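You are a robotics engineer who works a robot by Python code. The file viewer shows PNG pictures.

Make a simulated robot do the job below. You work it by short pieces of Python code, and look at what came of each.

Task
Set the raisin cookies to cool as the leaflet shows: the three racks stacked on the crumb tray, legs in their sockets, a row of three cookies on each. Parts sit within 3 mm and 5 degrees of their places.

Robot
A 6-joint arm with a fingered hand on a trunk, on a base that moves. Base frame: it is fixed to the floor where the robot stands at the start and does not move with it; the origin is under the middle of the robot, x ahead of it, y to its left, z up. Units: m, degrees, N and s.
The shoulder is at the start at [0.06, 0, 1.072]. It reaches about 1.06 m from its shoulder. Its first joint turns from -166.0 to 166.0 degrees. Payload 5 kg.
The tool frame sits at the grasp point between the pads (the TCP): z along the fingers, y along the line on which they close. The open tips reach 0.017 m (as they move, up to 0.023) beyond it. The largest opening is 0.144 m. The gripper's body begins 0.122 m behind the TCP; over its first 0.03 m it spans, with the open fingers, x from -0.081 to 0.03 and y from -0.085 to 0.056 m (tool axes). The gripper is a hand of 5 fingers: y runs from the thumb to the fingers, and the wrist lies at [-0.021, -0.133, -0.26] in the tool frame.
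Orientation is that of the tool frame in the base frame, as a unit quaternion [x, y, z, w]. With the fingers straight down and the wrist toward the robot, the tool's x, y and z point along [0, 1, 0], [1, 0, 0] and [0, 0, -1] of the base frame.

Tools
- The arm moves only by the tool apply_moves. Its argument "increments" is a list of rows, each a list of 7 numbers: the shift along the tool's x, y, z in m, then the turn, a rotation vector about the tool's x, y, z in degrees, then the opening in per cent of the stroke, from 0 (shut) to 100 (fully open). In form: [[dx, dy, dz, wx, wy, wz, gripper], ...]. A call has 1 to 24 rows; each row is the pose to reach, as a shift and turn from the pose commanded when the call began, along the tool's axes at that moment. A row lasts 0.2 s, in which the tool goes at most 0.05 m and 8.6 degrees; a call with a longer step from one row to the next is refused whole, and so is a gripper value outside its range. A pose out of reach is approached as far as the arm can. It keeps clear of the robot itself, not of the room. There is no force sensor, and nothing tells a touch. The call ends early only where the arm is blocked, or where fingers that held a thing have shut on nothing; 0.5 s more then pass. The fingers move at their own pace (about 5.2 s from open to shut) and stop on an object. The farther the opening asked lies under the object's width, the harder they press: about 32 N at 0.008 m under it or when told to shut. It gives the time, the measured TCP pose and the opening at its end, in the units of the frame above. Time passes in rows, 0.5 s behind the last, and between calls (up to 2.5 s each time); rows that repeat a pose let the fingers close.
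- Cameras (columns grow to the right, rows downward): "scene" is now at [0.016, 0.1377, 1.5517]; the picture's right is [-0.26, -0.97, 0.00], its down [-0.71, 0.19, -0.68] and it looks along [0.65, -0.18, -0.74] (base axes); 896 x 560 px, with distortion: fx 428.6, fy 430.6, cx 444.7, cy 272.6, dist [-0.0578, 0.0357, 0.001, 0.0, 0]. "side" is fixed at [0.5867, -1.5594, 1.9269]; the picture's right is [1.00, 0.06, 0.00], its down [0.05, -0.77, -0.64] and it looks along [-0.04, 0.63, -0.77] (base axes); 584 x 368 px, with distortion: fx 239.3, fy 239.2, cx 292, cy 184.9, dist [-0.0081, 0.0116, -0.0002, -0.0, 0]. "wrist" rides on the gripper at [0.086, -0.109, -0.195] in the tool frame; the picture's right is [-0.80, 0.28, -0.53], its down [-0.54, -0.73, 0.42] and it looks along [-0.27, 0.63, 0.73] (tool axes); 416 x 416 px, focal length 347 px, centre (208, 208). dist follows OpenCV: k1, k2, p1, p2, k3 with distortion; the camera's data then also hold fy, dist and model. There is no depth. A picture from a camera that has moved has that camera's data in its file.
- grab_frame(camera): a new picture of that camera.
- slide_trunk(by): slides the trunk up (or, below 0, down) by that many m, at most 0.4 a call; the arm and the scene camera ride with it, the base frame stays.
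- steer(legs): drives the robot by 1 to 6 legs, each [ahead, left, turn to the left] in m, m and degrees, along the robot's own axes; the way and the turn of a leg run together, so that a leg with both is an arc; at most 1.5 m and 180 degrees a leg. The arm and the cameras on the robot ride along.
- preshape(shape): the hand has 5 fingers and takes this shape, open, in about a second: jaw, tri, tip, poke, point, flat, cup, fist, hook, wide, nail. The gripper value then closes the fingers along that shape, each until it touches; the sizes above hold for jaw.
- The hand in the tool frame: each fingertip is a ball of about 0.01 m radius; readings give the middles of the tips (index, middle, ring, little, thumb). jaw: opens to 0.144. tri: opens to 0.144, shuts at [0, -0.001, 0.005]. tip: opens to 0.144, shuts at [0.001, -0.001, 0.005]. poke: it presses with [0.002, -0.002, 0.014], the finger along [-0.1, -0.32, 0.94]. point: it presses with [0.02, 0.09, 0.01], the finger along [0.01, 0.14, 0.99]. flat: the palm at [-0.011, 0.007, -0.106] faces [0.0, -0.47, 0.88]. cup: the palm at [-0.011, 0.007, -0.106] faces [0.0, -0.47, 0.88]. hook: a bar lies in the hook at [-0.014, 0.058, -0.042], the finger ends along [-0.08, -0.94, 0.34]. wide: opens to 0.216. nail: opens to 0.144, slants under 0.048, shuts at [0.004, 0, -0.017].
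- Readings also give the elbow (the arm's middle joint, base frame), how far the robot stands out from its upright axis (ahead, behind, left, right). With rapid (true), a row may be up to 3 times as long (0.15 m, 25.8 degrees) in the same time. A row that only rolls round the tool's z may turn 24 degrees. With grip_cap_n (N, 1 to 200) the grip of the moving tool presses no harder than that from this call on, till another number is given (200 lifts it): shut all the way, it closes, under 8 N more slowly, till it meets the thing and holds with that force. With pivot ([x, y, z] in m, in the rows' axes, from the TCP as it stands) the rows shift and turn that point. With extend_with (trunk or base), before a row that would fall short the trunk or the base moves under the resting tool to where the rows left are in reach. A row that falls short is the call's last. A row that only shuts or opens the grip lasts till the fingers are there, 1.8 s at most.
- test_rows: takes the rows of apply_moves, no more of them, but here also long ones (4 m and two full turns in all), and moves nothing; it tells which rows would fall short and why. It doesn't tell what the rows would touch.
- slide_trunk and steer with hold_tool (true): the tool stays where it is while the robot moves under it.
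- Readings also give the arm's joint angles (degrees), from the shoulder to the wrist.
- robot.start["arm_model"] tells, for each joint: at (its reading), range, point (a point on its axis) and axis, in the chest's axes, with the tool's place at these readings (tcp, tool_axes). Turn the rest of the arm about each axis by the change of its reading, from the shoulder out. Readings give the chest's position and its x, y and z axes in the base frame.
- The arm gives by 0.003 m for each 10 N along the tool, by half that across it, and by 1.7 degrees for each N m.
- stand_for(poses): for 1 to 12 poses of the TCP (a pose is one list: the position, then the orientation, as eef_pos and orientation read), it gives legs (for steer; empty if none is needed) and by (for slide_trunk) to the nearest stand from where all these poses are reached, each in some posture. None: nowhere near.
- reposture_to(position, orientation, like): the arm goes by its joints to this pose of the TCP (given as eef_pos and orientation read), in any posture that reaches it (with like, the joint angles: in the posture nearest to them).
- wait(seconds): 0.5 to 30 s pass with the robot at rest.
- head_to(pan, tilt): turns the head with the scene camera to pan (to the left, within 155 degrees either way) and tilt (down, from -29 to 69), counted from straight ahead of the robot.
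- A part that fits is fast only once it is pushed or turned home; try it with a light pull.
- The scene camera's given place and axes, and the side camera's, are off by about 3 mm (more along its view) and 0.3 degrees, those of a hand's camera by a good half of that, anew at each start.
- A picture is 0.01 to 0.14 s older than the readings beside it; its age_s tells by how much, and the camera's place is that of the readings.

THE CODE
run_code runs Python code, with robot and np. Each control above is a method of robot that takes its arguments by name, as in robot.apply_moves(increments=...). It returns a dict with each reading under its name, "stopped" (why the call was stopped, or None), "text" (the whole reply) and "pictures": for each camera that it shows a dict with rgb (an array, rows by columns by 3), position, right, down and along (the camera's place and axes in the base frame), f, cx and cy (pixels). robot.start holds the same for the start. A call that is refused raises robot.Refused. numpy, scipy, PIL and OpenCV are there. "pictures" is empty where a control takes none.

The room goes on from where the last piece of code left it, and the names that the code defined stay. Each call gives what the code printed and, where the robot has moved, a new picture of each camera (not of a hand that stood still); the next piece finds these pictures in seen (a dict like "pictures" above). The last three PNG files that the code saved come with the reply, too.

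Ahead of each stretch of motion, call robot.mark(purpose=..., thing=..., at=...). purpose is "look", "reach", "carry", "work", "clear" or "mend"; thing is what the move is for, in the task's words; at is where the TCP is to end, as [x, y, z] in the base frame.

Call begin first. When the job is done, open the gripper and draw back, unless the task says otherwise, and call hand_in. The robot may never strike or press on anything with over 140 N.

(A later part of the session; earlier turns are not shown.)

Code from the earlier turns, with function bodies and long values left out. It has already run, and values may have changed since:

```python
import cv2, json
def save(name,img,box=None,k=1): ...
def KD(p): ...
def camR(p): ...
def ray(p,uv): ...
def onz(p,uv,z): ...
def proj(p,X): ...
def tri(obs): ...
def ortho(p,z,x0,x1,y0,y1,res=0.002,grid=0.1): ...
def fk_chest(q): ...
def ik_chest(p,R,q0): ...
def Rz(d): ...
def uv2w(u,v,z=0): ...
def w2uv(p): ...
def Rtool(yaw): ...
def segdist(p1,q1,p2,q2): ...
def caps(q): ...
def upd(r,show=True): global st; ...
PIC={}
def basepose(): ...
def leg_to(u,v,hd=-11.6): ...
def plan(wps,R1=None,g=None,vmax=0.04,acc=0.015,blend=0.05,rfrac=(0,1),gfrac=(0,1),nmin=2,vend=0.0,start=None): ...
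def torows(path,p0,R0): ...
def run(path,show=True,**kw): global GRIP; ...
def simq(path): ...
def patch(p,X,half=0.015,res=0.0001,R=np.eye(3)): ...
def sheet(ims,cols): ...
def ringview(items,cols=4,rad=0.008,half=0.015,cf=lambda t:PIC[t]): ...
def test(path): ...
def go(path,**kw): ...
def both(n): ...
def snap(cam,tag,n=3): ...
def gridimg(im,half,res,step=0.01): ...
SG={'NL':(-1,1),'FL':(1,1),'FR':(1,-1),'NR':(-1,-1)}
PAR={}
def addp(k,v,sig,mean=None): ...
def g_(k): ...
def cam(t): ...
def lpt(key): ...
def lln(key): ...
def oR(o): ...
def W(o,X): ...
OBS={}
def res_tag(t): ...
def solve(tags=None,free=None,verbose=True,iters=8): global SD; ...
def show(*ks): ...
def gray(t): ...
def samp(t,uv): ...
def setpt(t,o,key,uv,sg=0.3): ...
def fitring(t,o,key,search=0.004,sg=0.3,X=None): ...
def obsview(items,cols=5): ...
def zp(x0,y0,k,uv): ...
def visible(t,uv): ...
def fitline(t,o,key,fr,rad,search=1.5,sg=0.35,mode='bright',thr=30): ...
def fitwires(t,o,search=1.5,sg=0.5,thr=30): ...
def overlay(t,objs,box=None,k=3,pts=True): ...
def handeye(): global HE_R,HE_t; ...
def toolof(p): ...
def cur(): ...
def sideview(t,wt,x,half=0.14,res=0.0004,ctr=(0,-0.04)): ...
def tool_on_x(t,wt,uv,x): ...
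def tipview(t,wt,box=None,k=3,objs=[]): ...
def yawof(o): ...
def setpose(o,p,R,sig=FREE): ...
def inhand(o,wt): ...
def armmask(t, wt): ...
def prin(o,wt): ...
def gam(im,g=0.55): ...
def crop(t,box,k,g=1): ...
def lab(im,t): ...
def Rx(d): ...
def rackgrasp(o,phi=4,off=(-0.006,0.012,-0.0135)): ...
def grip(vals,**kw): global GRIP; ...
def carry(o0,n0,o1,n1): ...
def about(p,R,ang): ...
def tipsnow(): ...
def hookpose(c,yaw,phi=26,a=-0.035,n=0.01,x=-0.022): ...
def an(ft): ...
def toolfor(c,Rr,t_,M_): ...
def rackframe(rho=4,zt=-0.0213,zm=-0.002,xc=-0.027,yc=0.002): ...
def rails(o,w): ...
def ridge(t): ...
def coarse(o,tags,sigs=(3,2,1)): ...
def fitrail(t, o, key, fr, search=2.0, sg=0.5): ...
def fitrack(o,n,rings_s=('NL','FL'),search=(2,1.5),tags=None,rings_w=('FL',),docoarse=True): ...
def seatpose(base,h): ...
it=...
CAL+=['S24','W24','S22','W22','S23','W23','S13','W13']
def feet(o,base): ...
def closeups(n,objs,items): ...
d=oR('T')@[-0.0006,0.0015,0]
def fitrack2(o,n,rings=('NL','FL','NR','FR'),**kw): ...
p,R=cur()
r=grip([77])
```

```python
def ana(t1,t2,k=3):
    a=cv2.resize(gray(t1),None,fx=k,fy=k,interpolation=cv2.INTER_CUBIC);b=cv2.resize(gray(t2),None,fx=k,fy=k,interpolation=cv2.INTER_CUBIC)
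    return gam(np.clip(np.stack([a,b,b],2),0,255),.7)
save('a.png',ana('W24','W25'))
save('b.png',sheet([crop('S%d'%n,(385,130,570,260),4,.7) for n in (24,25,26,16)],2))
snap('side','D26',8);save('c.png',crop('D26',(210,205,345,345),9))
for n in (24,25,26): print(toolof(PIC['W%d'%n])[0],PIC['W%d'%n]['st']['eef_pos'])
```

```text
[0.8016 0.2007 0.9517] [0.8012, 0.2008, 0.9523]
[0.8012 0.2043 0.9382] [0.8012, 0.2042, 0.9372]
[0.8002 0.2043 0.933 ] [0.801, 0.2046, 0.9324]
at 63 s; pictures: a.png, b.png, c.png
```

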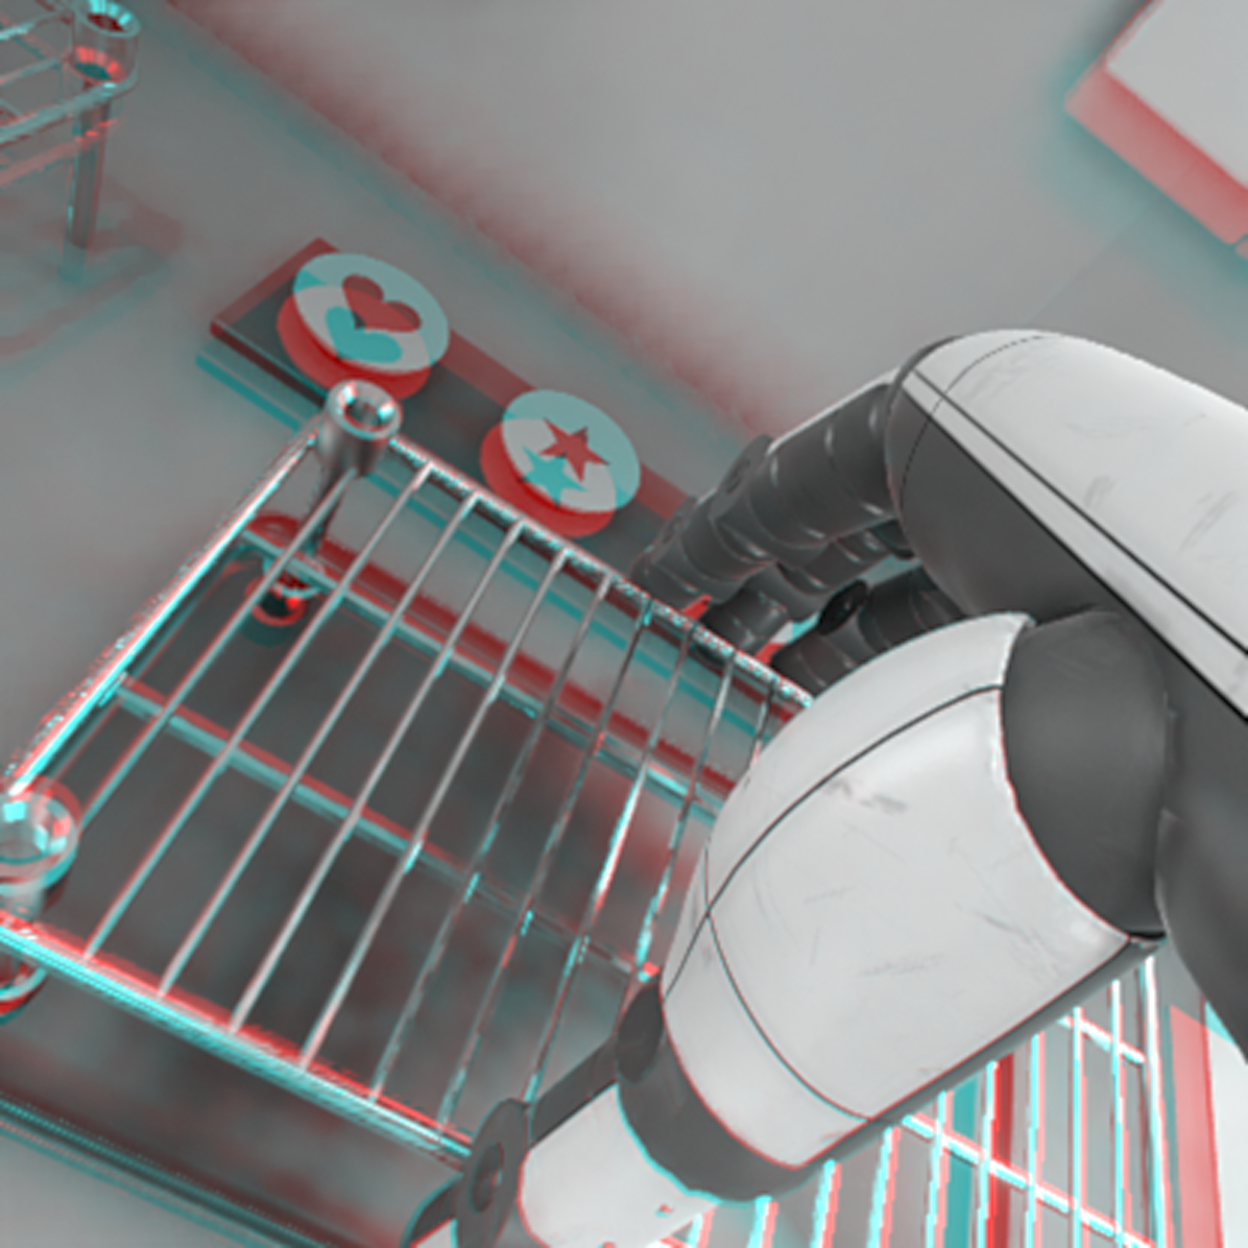

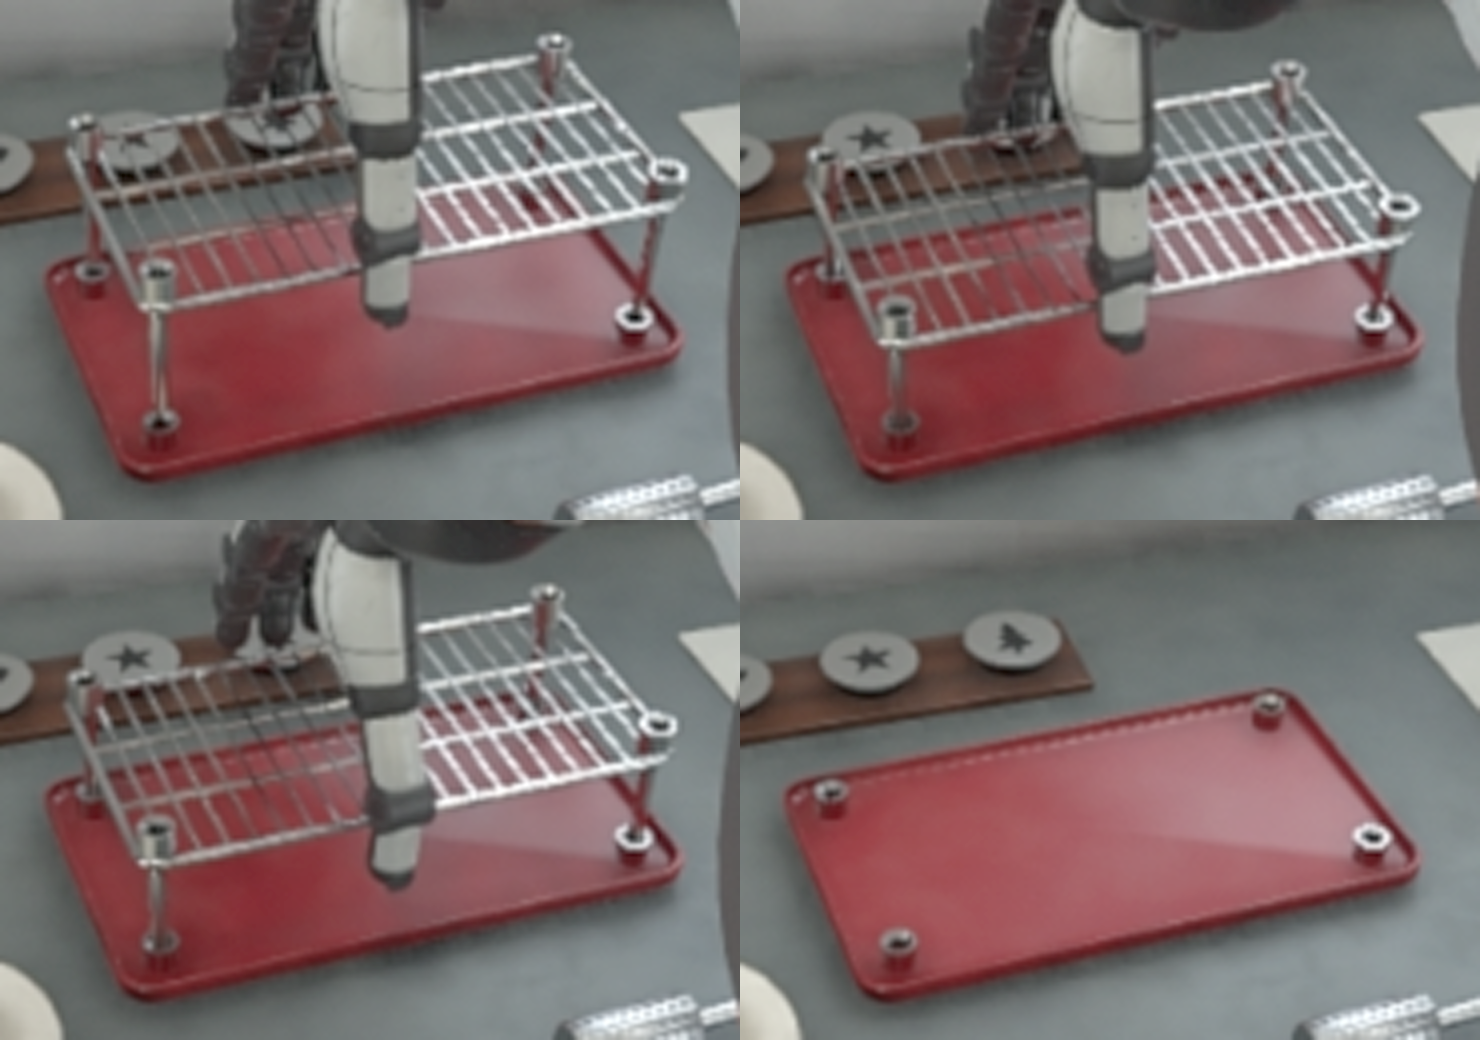

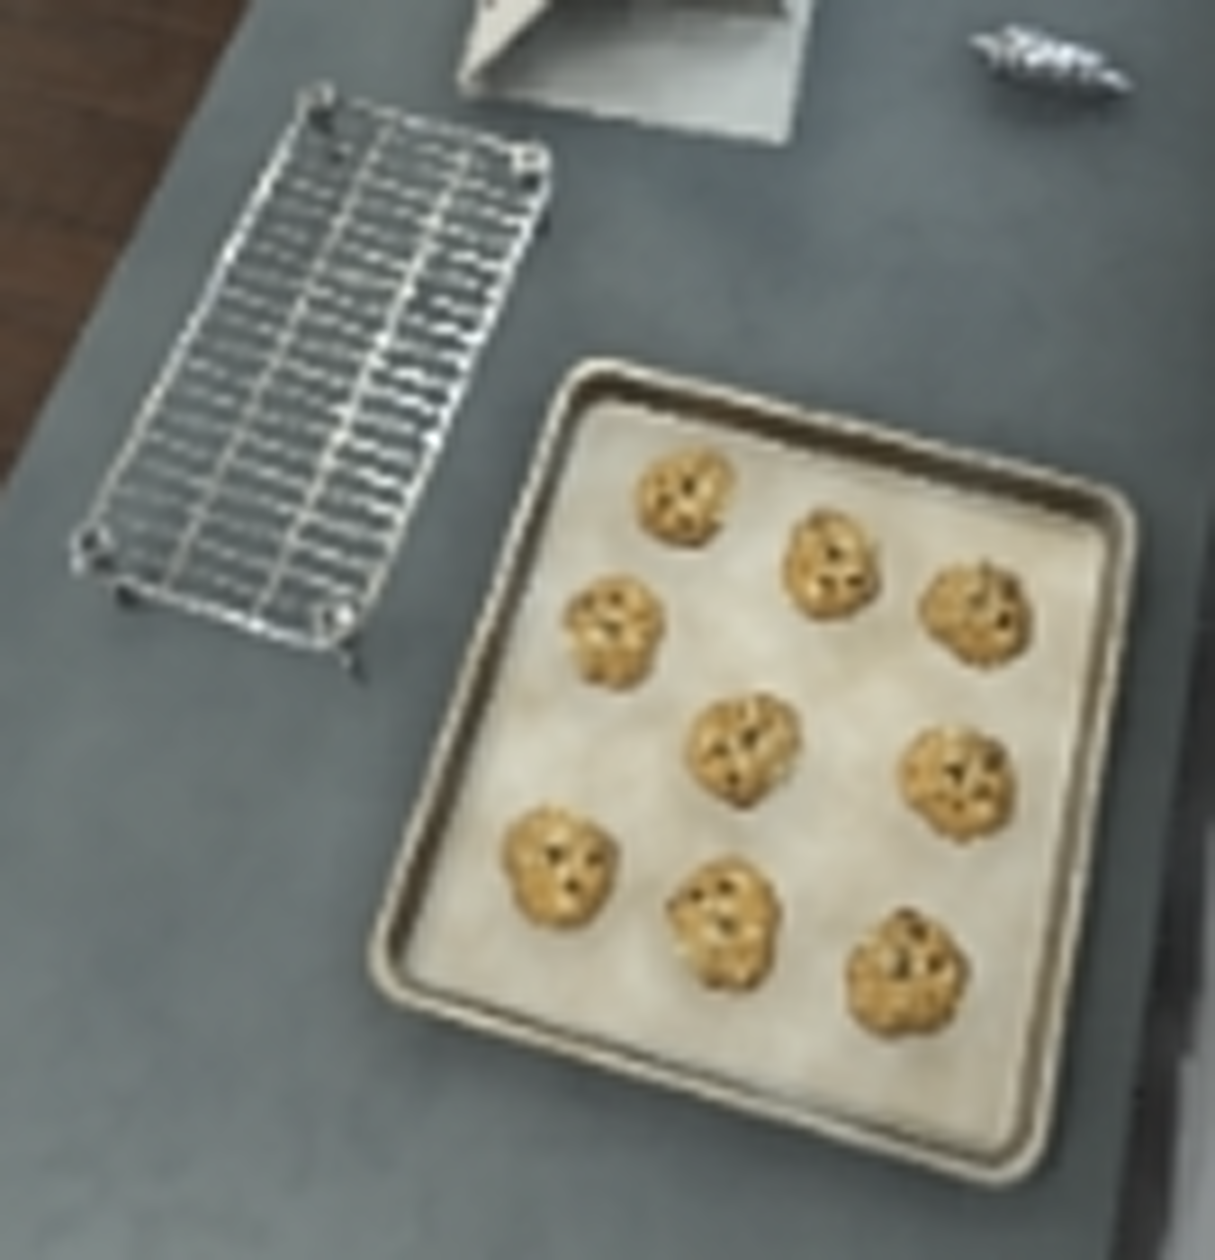

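```python
p,R=cur();R0c=Rtool(-11.6)
trav=uv2w(0.73,0.36,1.19)
robot.mark(purpose='clear',thing='first rack',at=trav.tolist())
r=go(plan([p+[0,0,0.06],trav],R0c,vmax=0.046,acc=0.018,rfrac=(.25,1)))
both(27)
robot.mark(purpose='reach',thing='raisin cookie',at=[0.53,-1.13,0.88])
r=upd(robot.steer(legs=[leg_to(0.06,-0.98)]))
both(28)
save('a.png',crop('W28',(0,0,416,416),3));save('b.png',overlay('W27',['A26','T']))
```

```text
t 65.3 rows 9 pos [0.7887, 0.2054, 1.1892] err mm [ 0.1 -2.3 -0.5] rot err [ 0.2  -0.11  0.29] w 0.1659 q [12.9, 9.7, 0.0, 63.6, -15.2, 83.9, -38.1] chest [0.1588, 0.4263, 0.9523]
{'stopped': None, 't': 72.2, 'eef_pos': [0.5085, -1.1351, 1.1899], 'orientation': [0.768, 0.64, 0.003, -0.002], 'grip_width': 0.1659, 'joint angles': [12.9, 9.8, 0.0, 63.5, -15.2, 83.9, -38.2], 'robot x, y, heading': [-0.1244, -0.9211, -11.2], 'chest position': [-0.1239, -0.9238, 0.9528]}
at 72 s; pictures: scene, wrist, side, a.png, b.png
```

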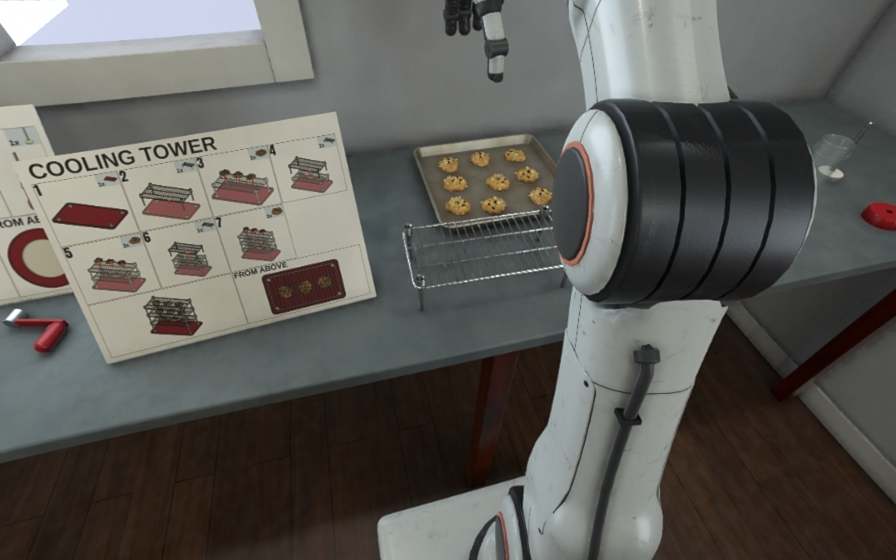

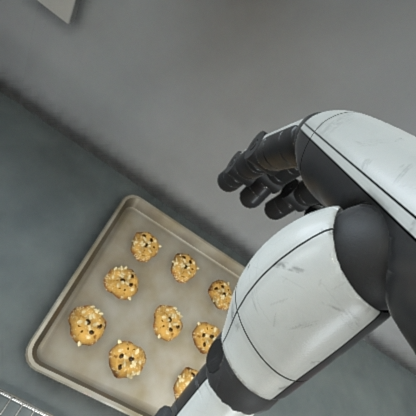

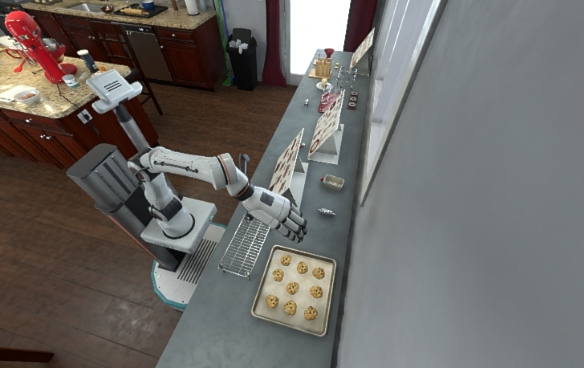

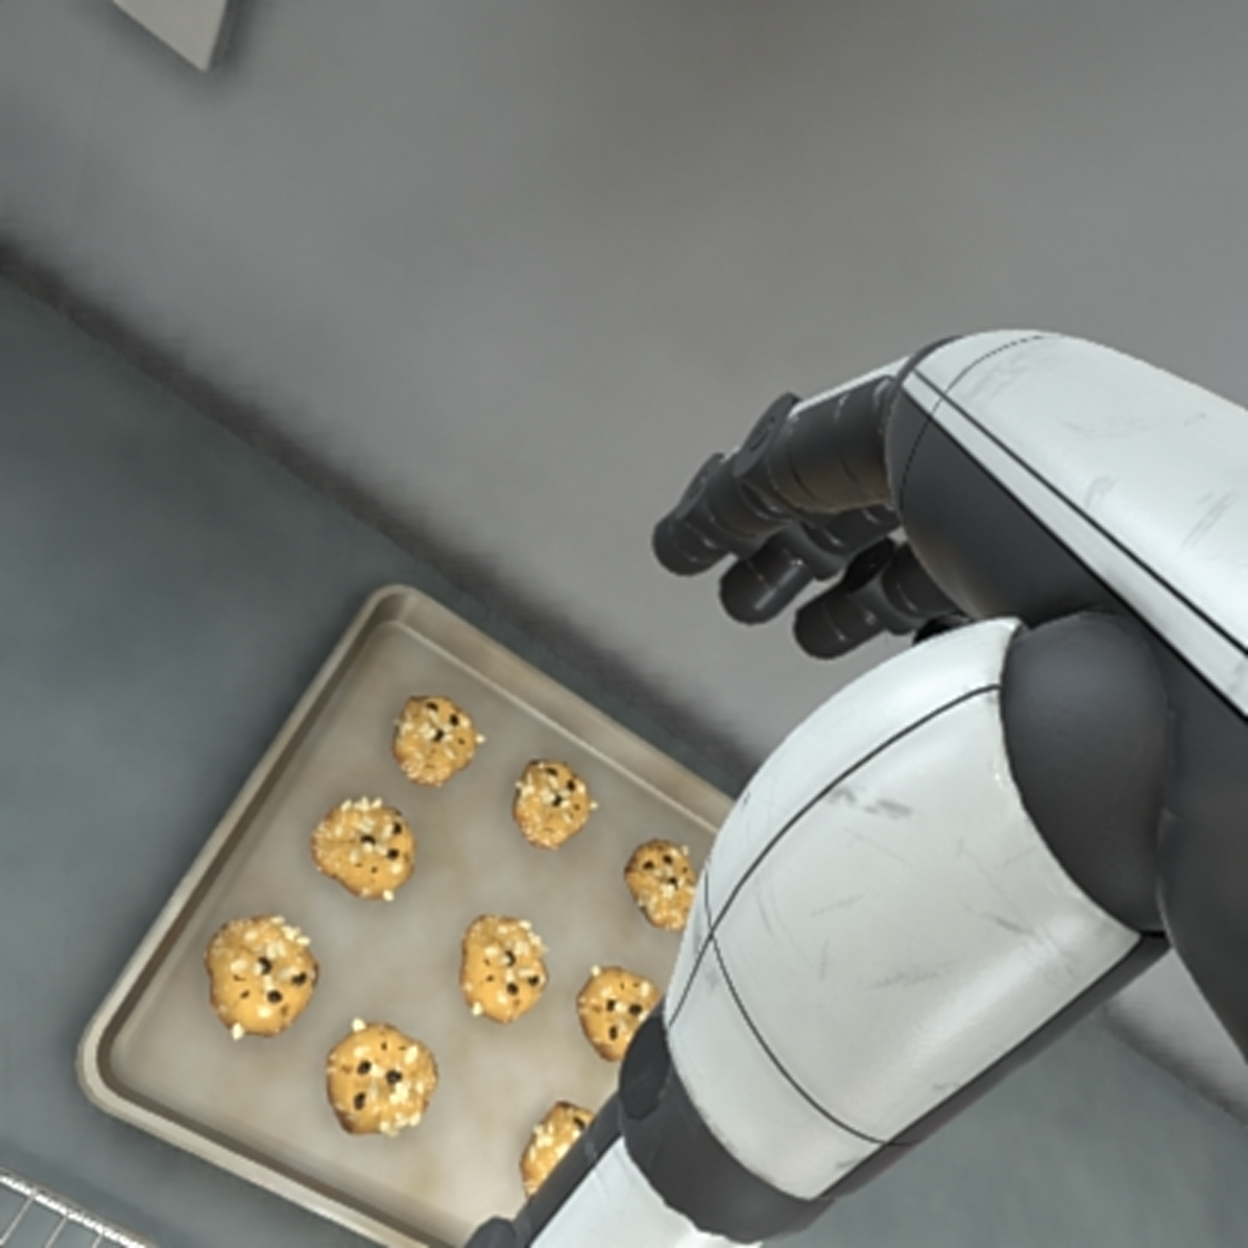

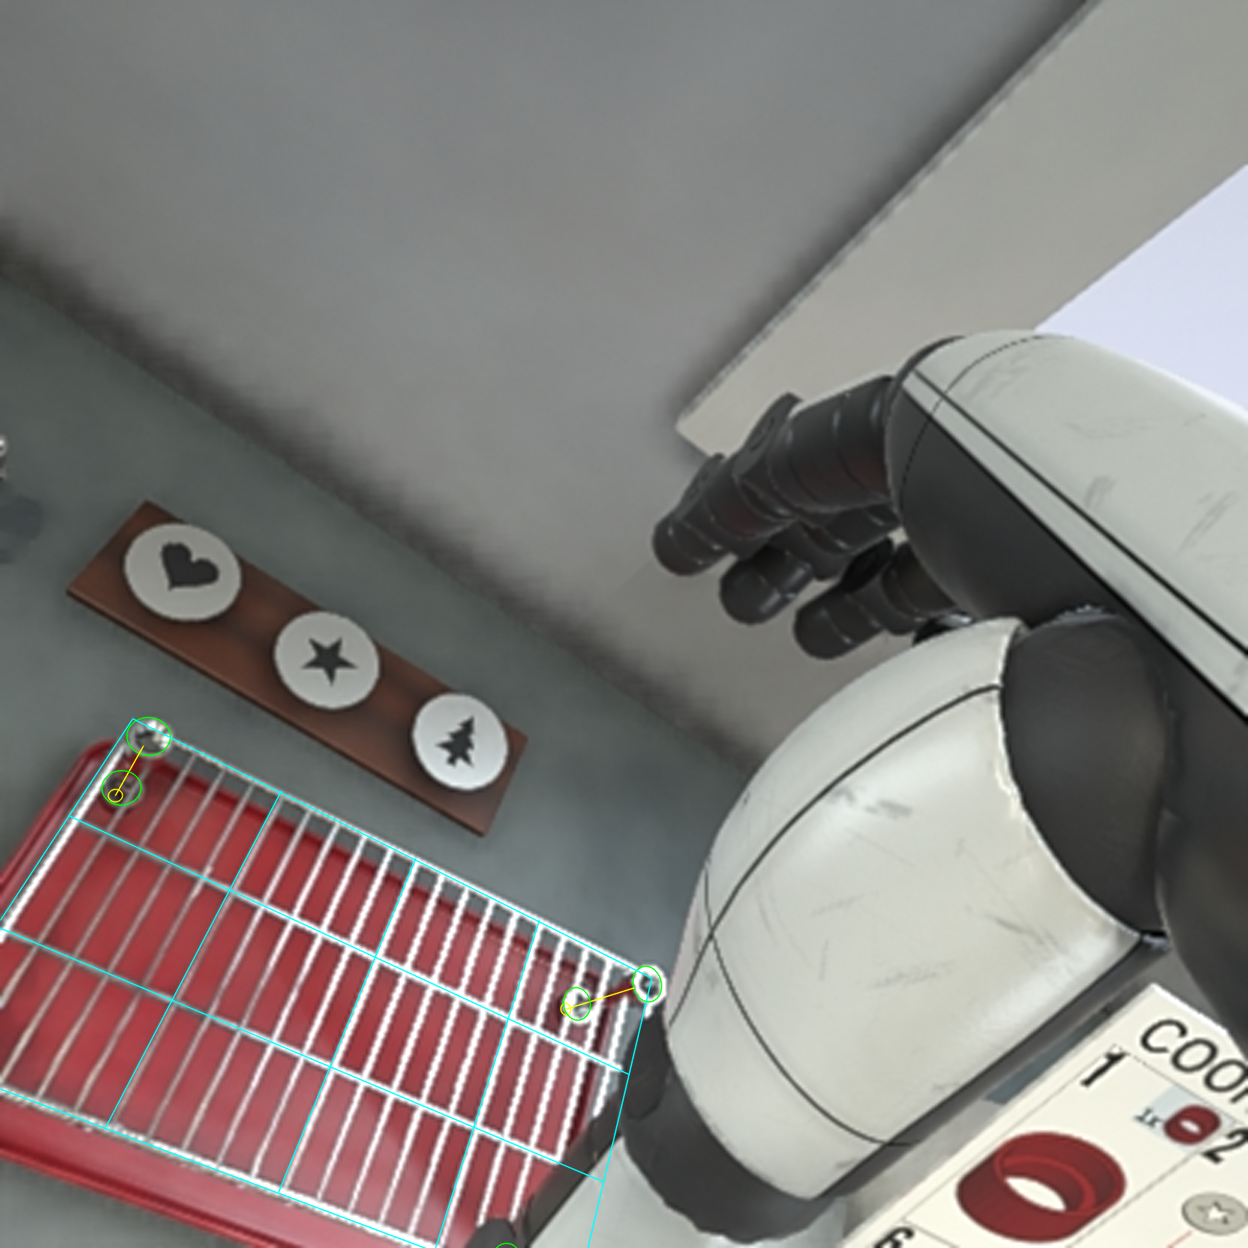

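```python
snap('scene','S28',10);snap('side','D28',8)
c=cam('S28');K,D=KD(c)
und=lambda uv:cv2.undistortPointsIter(np.array(uv,float).reshape(-1,1,2),K,D,None,None,(3,50,1e-9))[:,0]
def rect(Hm,x0,x1,y0,y1,res):
    X,Y=np.meshgrid(np.arange(x0,x1,res),np.arange(y0,y1,res));n=np.stack([X.ravel(),Y.ravel(),np.ones(X.size)],1)@Hm.T;n/=n[:,2:]
    uv=proj(c,c['position']+n@camR(c).T).astype(np.float32)
    return cv2.remap(c['rgb'],uv[:,0].reshape(X.shape),uv[:,1].reshape(X.shape),cv2.INTER_LANCZOS4)
Hl,_=cv2.findHomography(np.array([[0,0],[420,0],[420,297],[0,297]],float),und([(15,163),(337,112),(376,295),(108,362)]))
save('a.png',rect(Hl,-5,425,-5,302,0.28))
save('b.png',gam(rect(Hl,235,395,195,295,0.11),0.6))
save('c.png',crop('S28',(410,125,570,235),9))
```

```text
at 72 s; pictures: a.png, b.png, c.png
```

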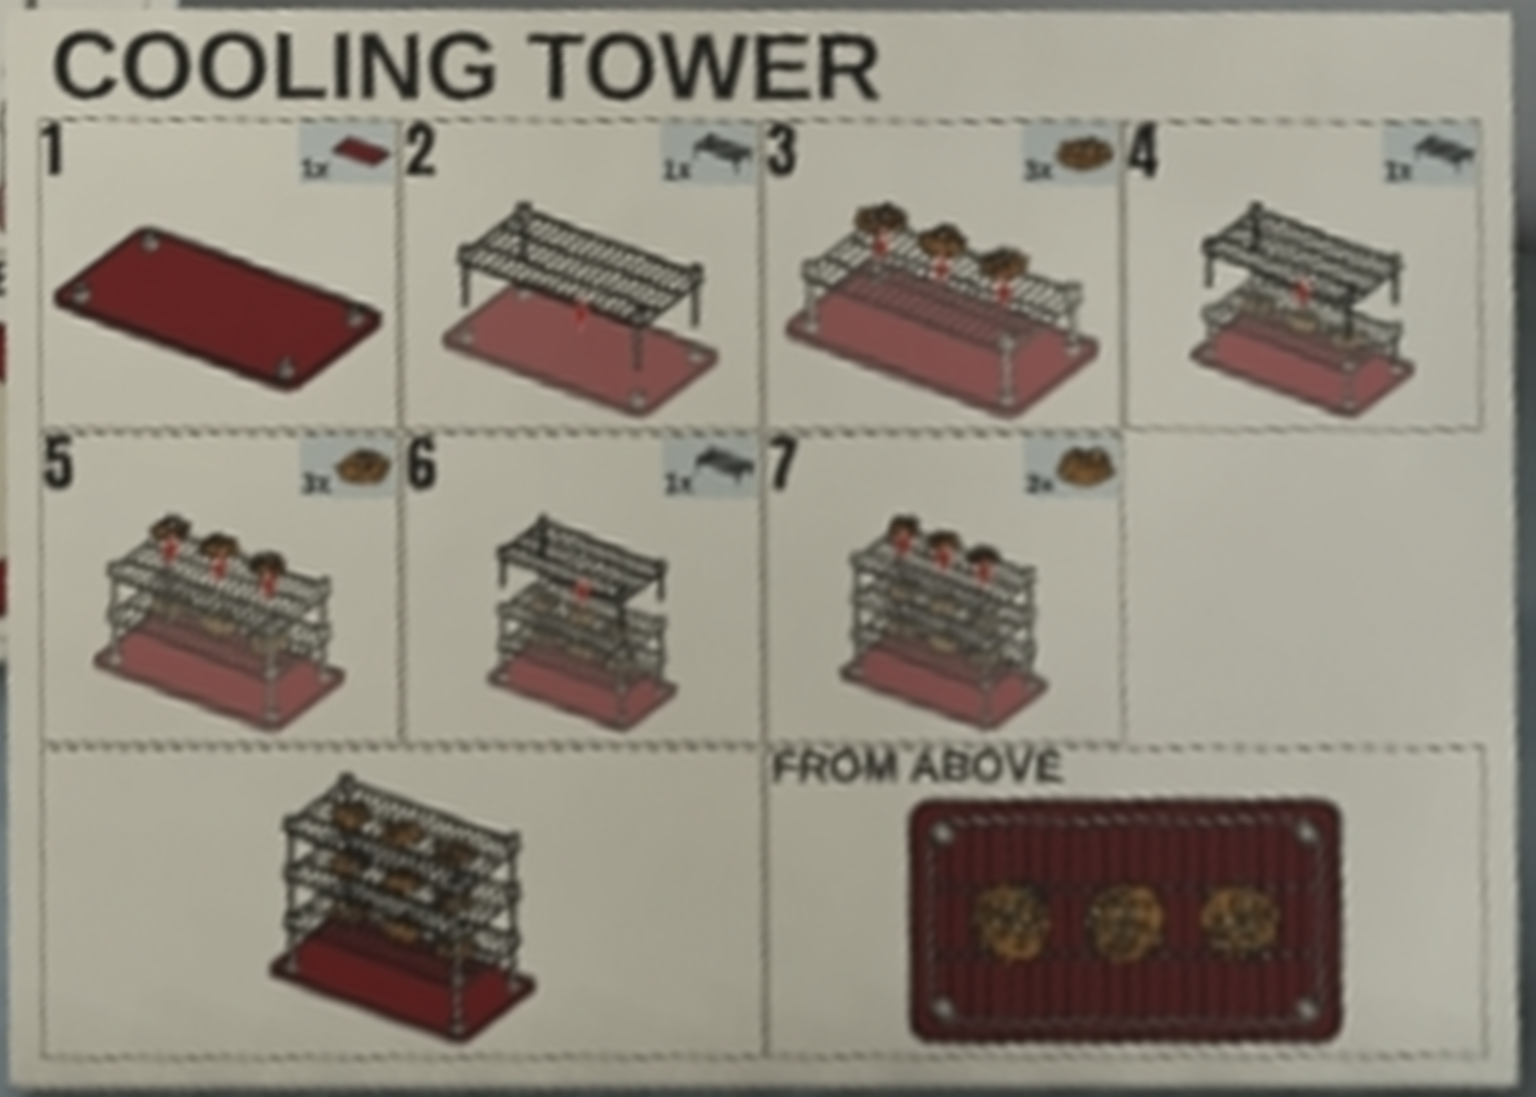

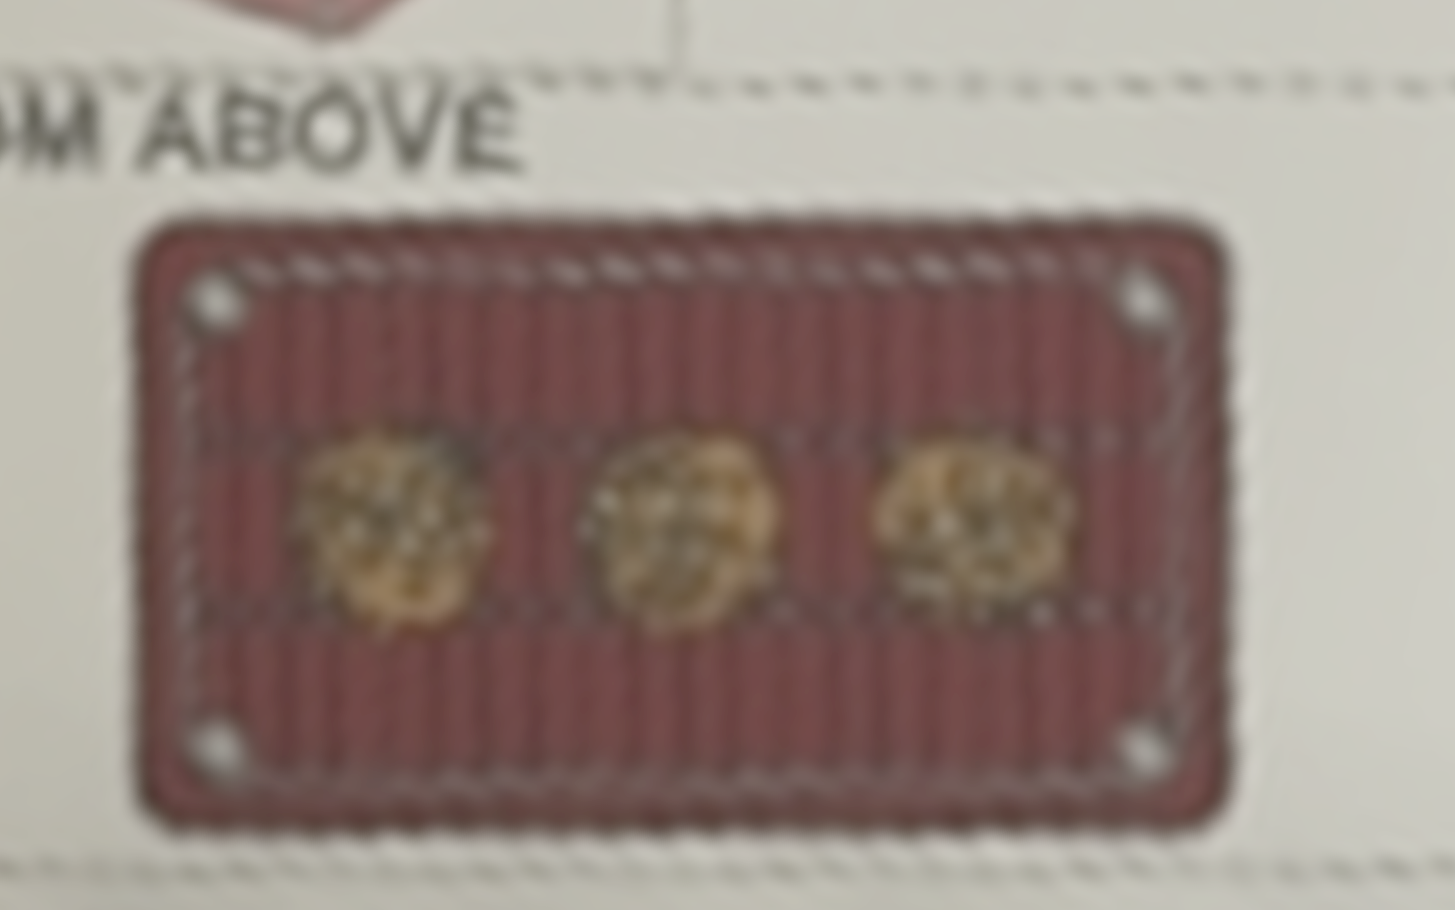

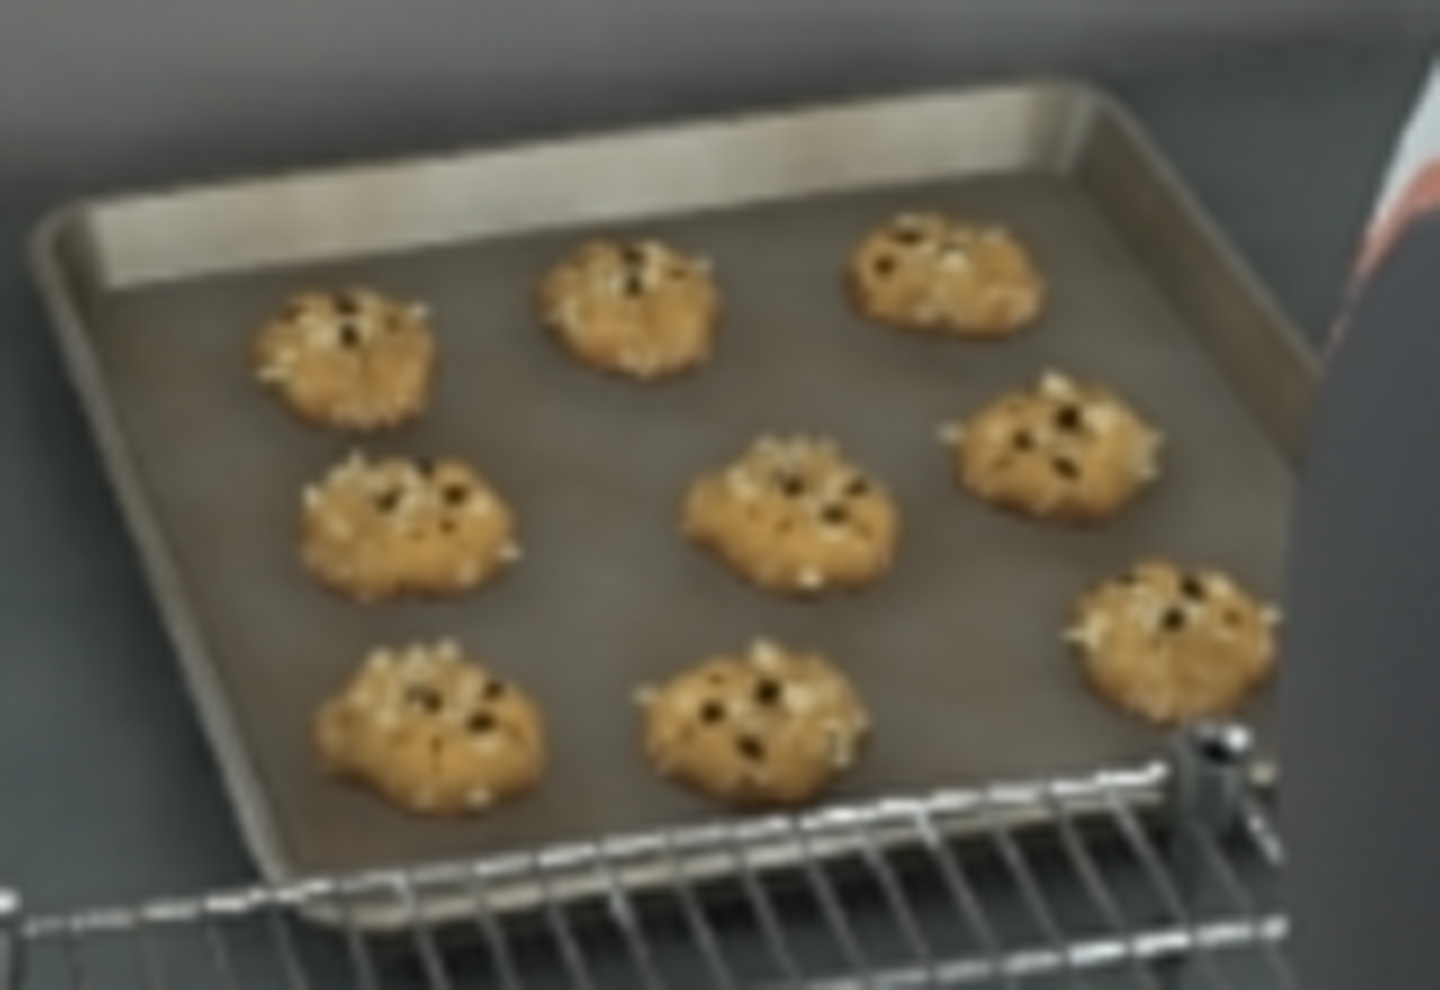

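```python
import inspect
save('a.png',PIC['S28']['rgb'],None,2)
save('b.png',PIC['W28']['rgb'],None,3)
save('c.png',PIC['D28']['rgb'],None,3)
```

```text
at 72 s; pictures: a.png, b.png, c.png
```

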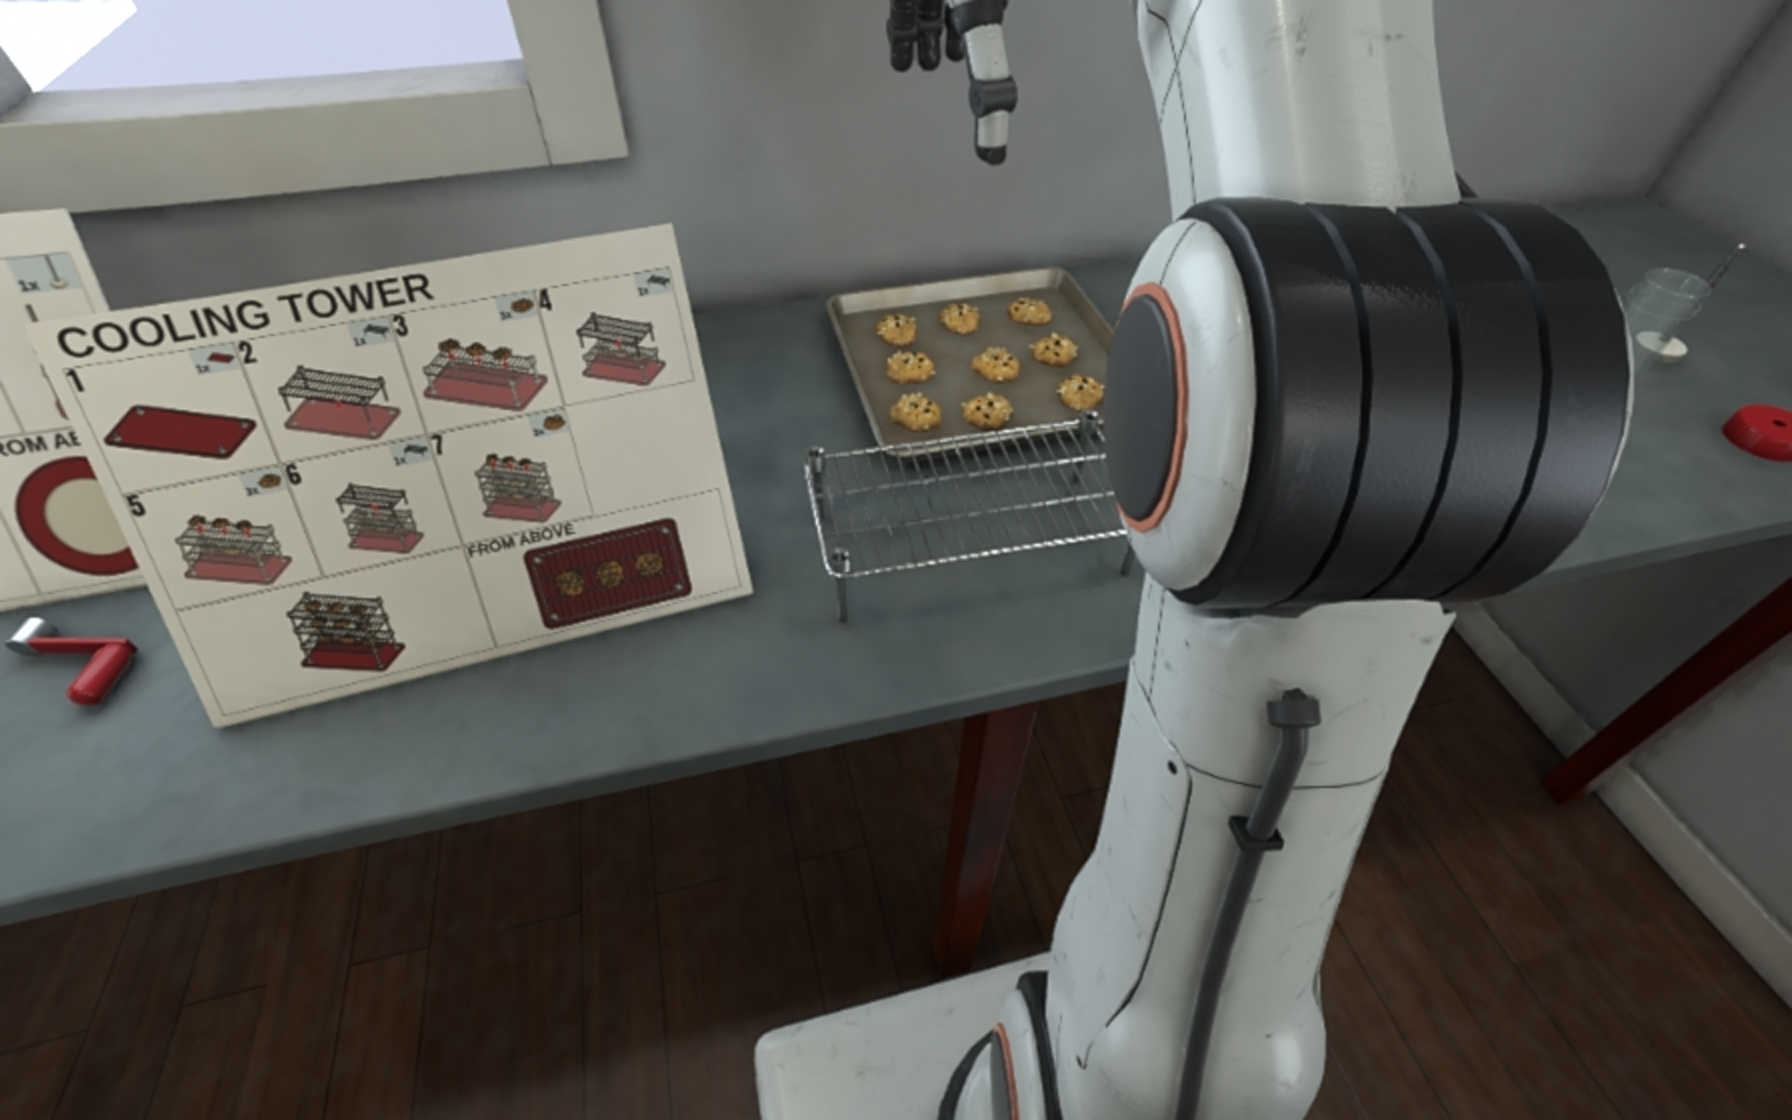

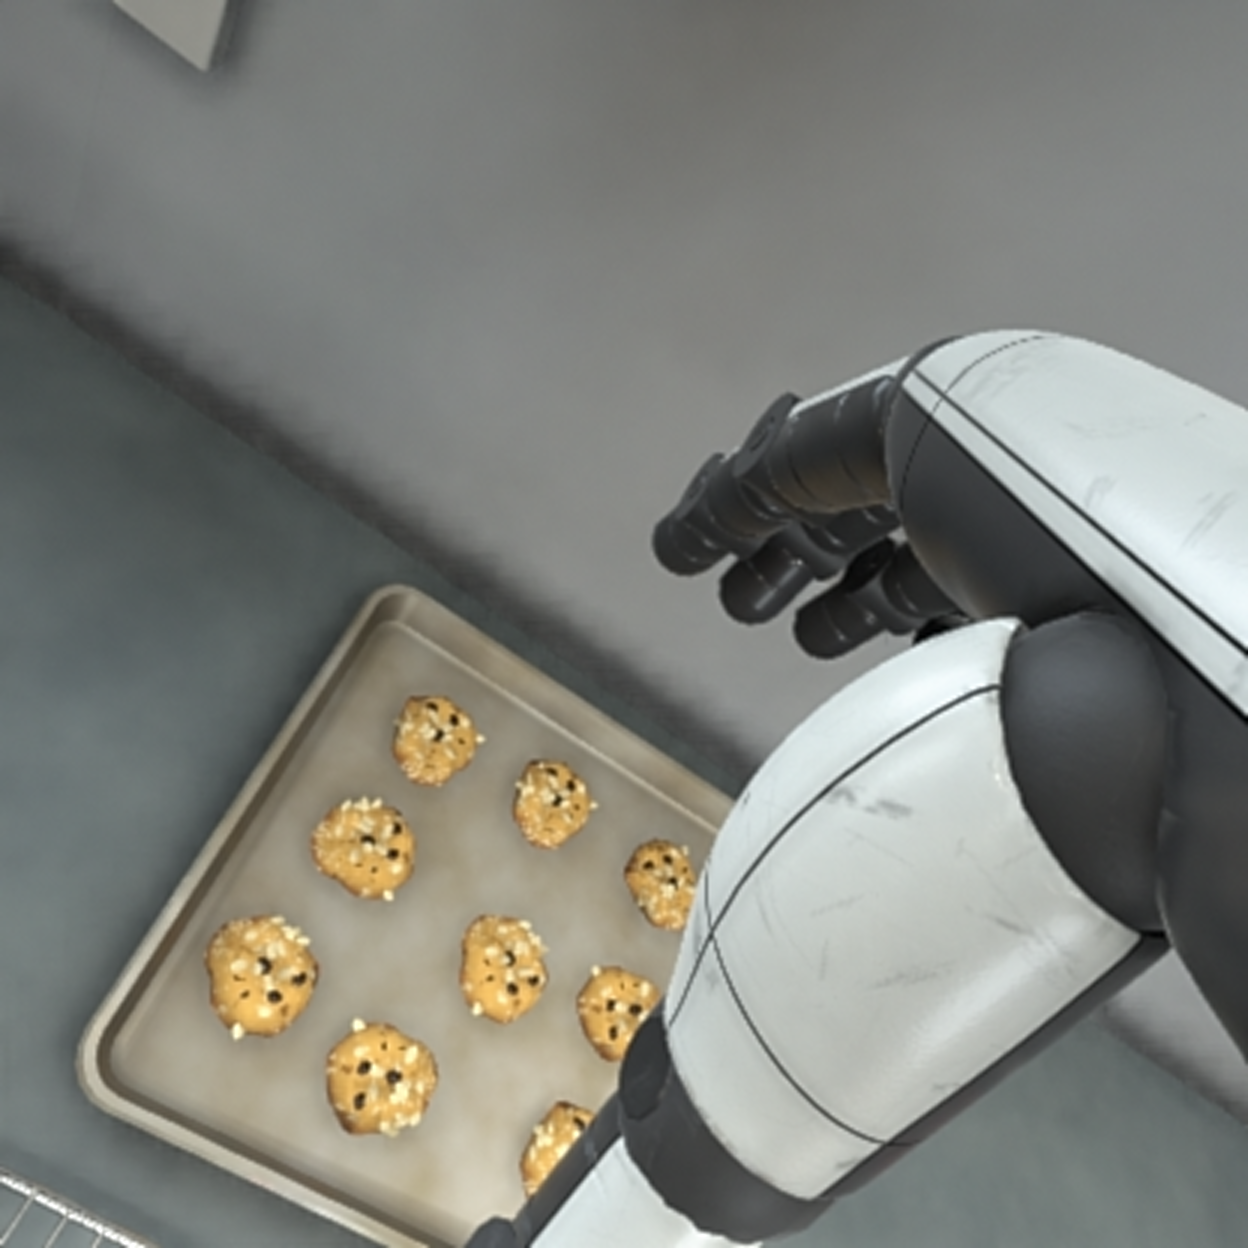

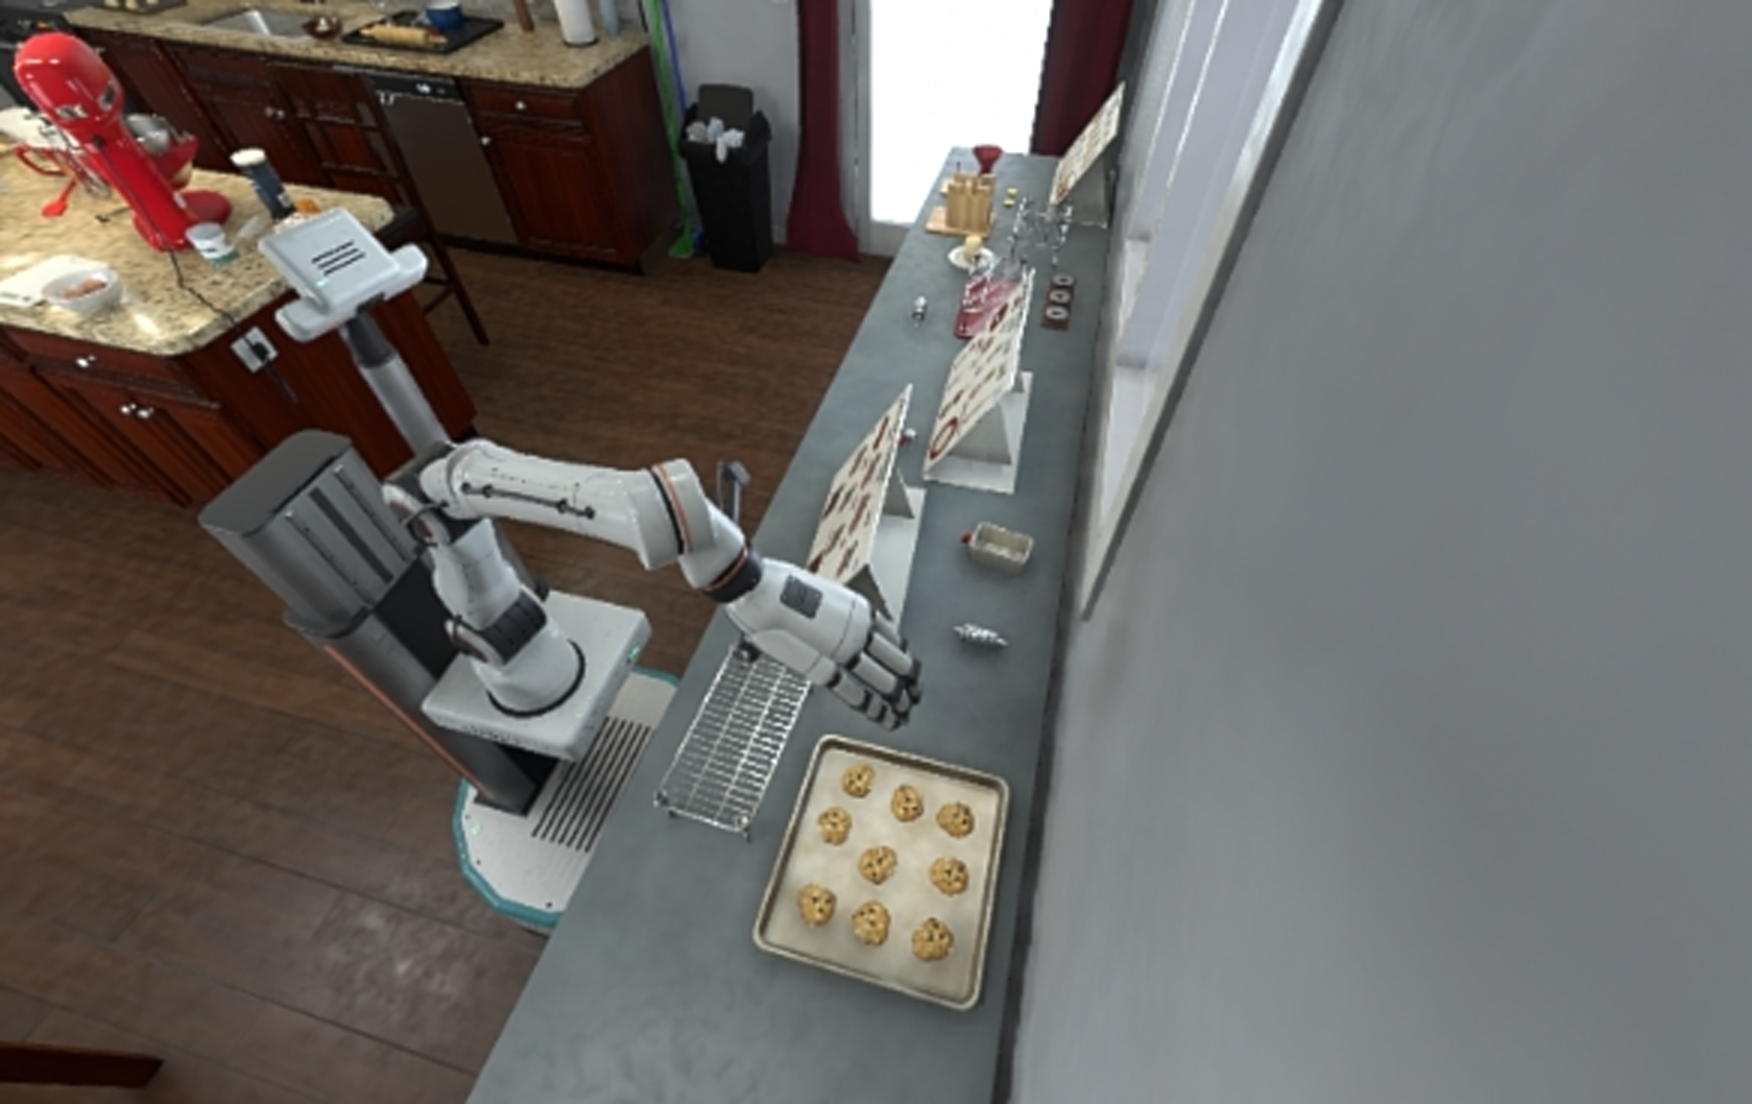

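```python
spx=[(432,735),(755,725),(1175,640),(405,530),(793,520),(1055,450),(345,355),(628,305),(945,278)]
CK0=[onz(cam('S28'),zp(410,125,9,u),0.872) for u in spx]
for c in CK0: print(c.round(4),np.round(w2uv(c),3))
ims=[]
for t in ['W28','S28','D28']:
    ims.append(sheet([lab(gridimg(patch(cam(t),c,0.04,0.0002),0.04,0.0002),t+' %d'%i) for i,c in enumerate(CK0)],3))
for n,i in zip('abc',ims): save(n+'.png',i)
```

```text
[ 0.5326 -1.1325  0.872 ] [ 0.749 -1.002  0.872]
[ 0.5037 -1.2017  0.872 ] [ 0.735 -1.076  0.872]
[ 0.4885 -1.3091  0.872 ] [ 0.742 -1.184  0.872]
[ 0.6059 -1.163   0.872 ] [ 0.827 -1.017  0.872]
[ 0.5688 -1.2513  0.872 ] [ 0.809 -1.111  0.872]
[ 0.5662 -1.3268  0.872 ] [ 0.821 -1.186  0.872]
[ 0.6803 -1.1837  0.872 ] [ 0.904 -1.023  0.872]
[ 0.6694 -1.2615  0.872 ] [ 0.909 -1.101  0.872]
[ 0.6449 -1.3445  0.872 ] [ 0.902 -1.187  0.872]
at 72 s; pictures: a.png, b.png, c.png
```

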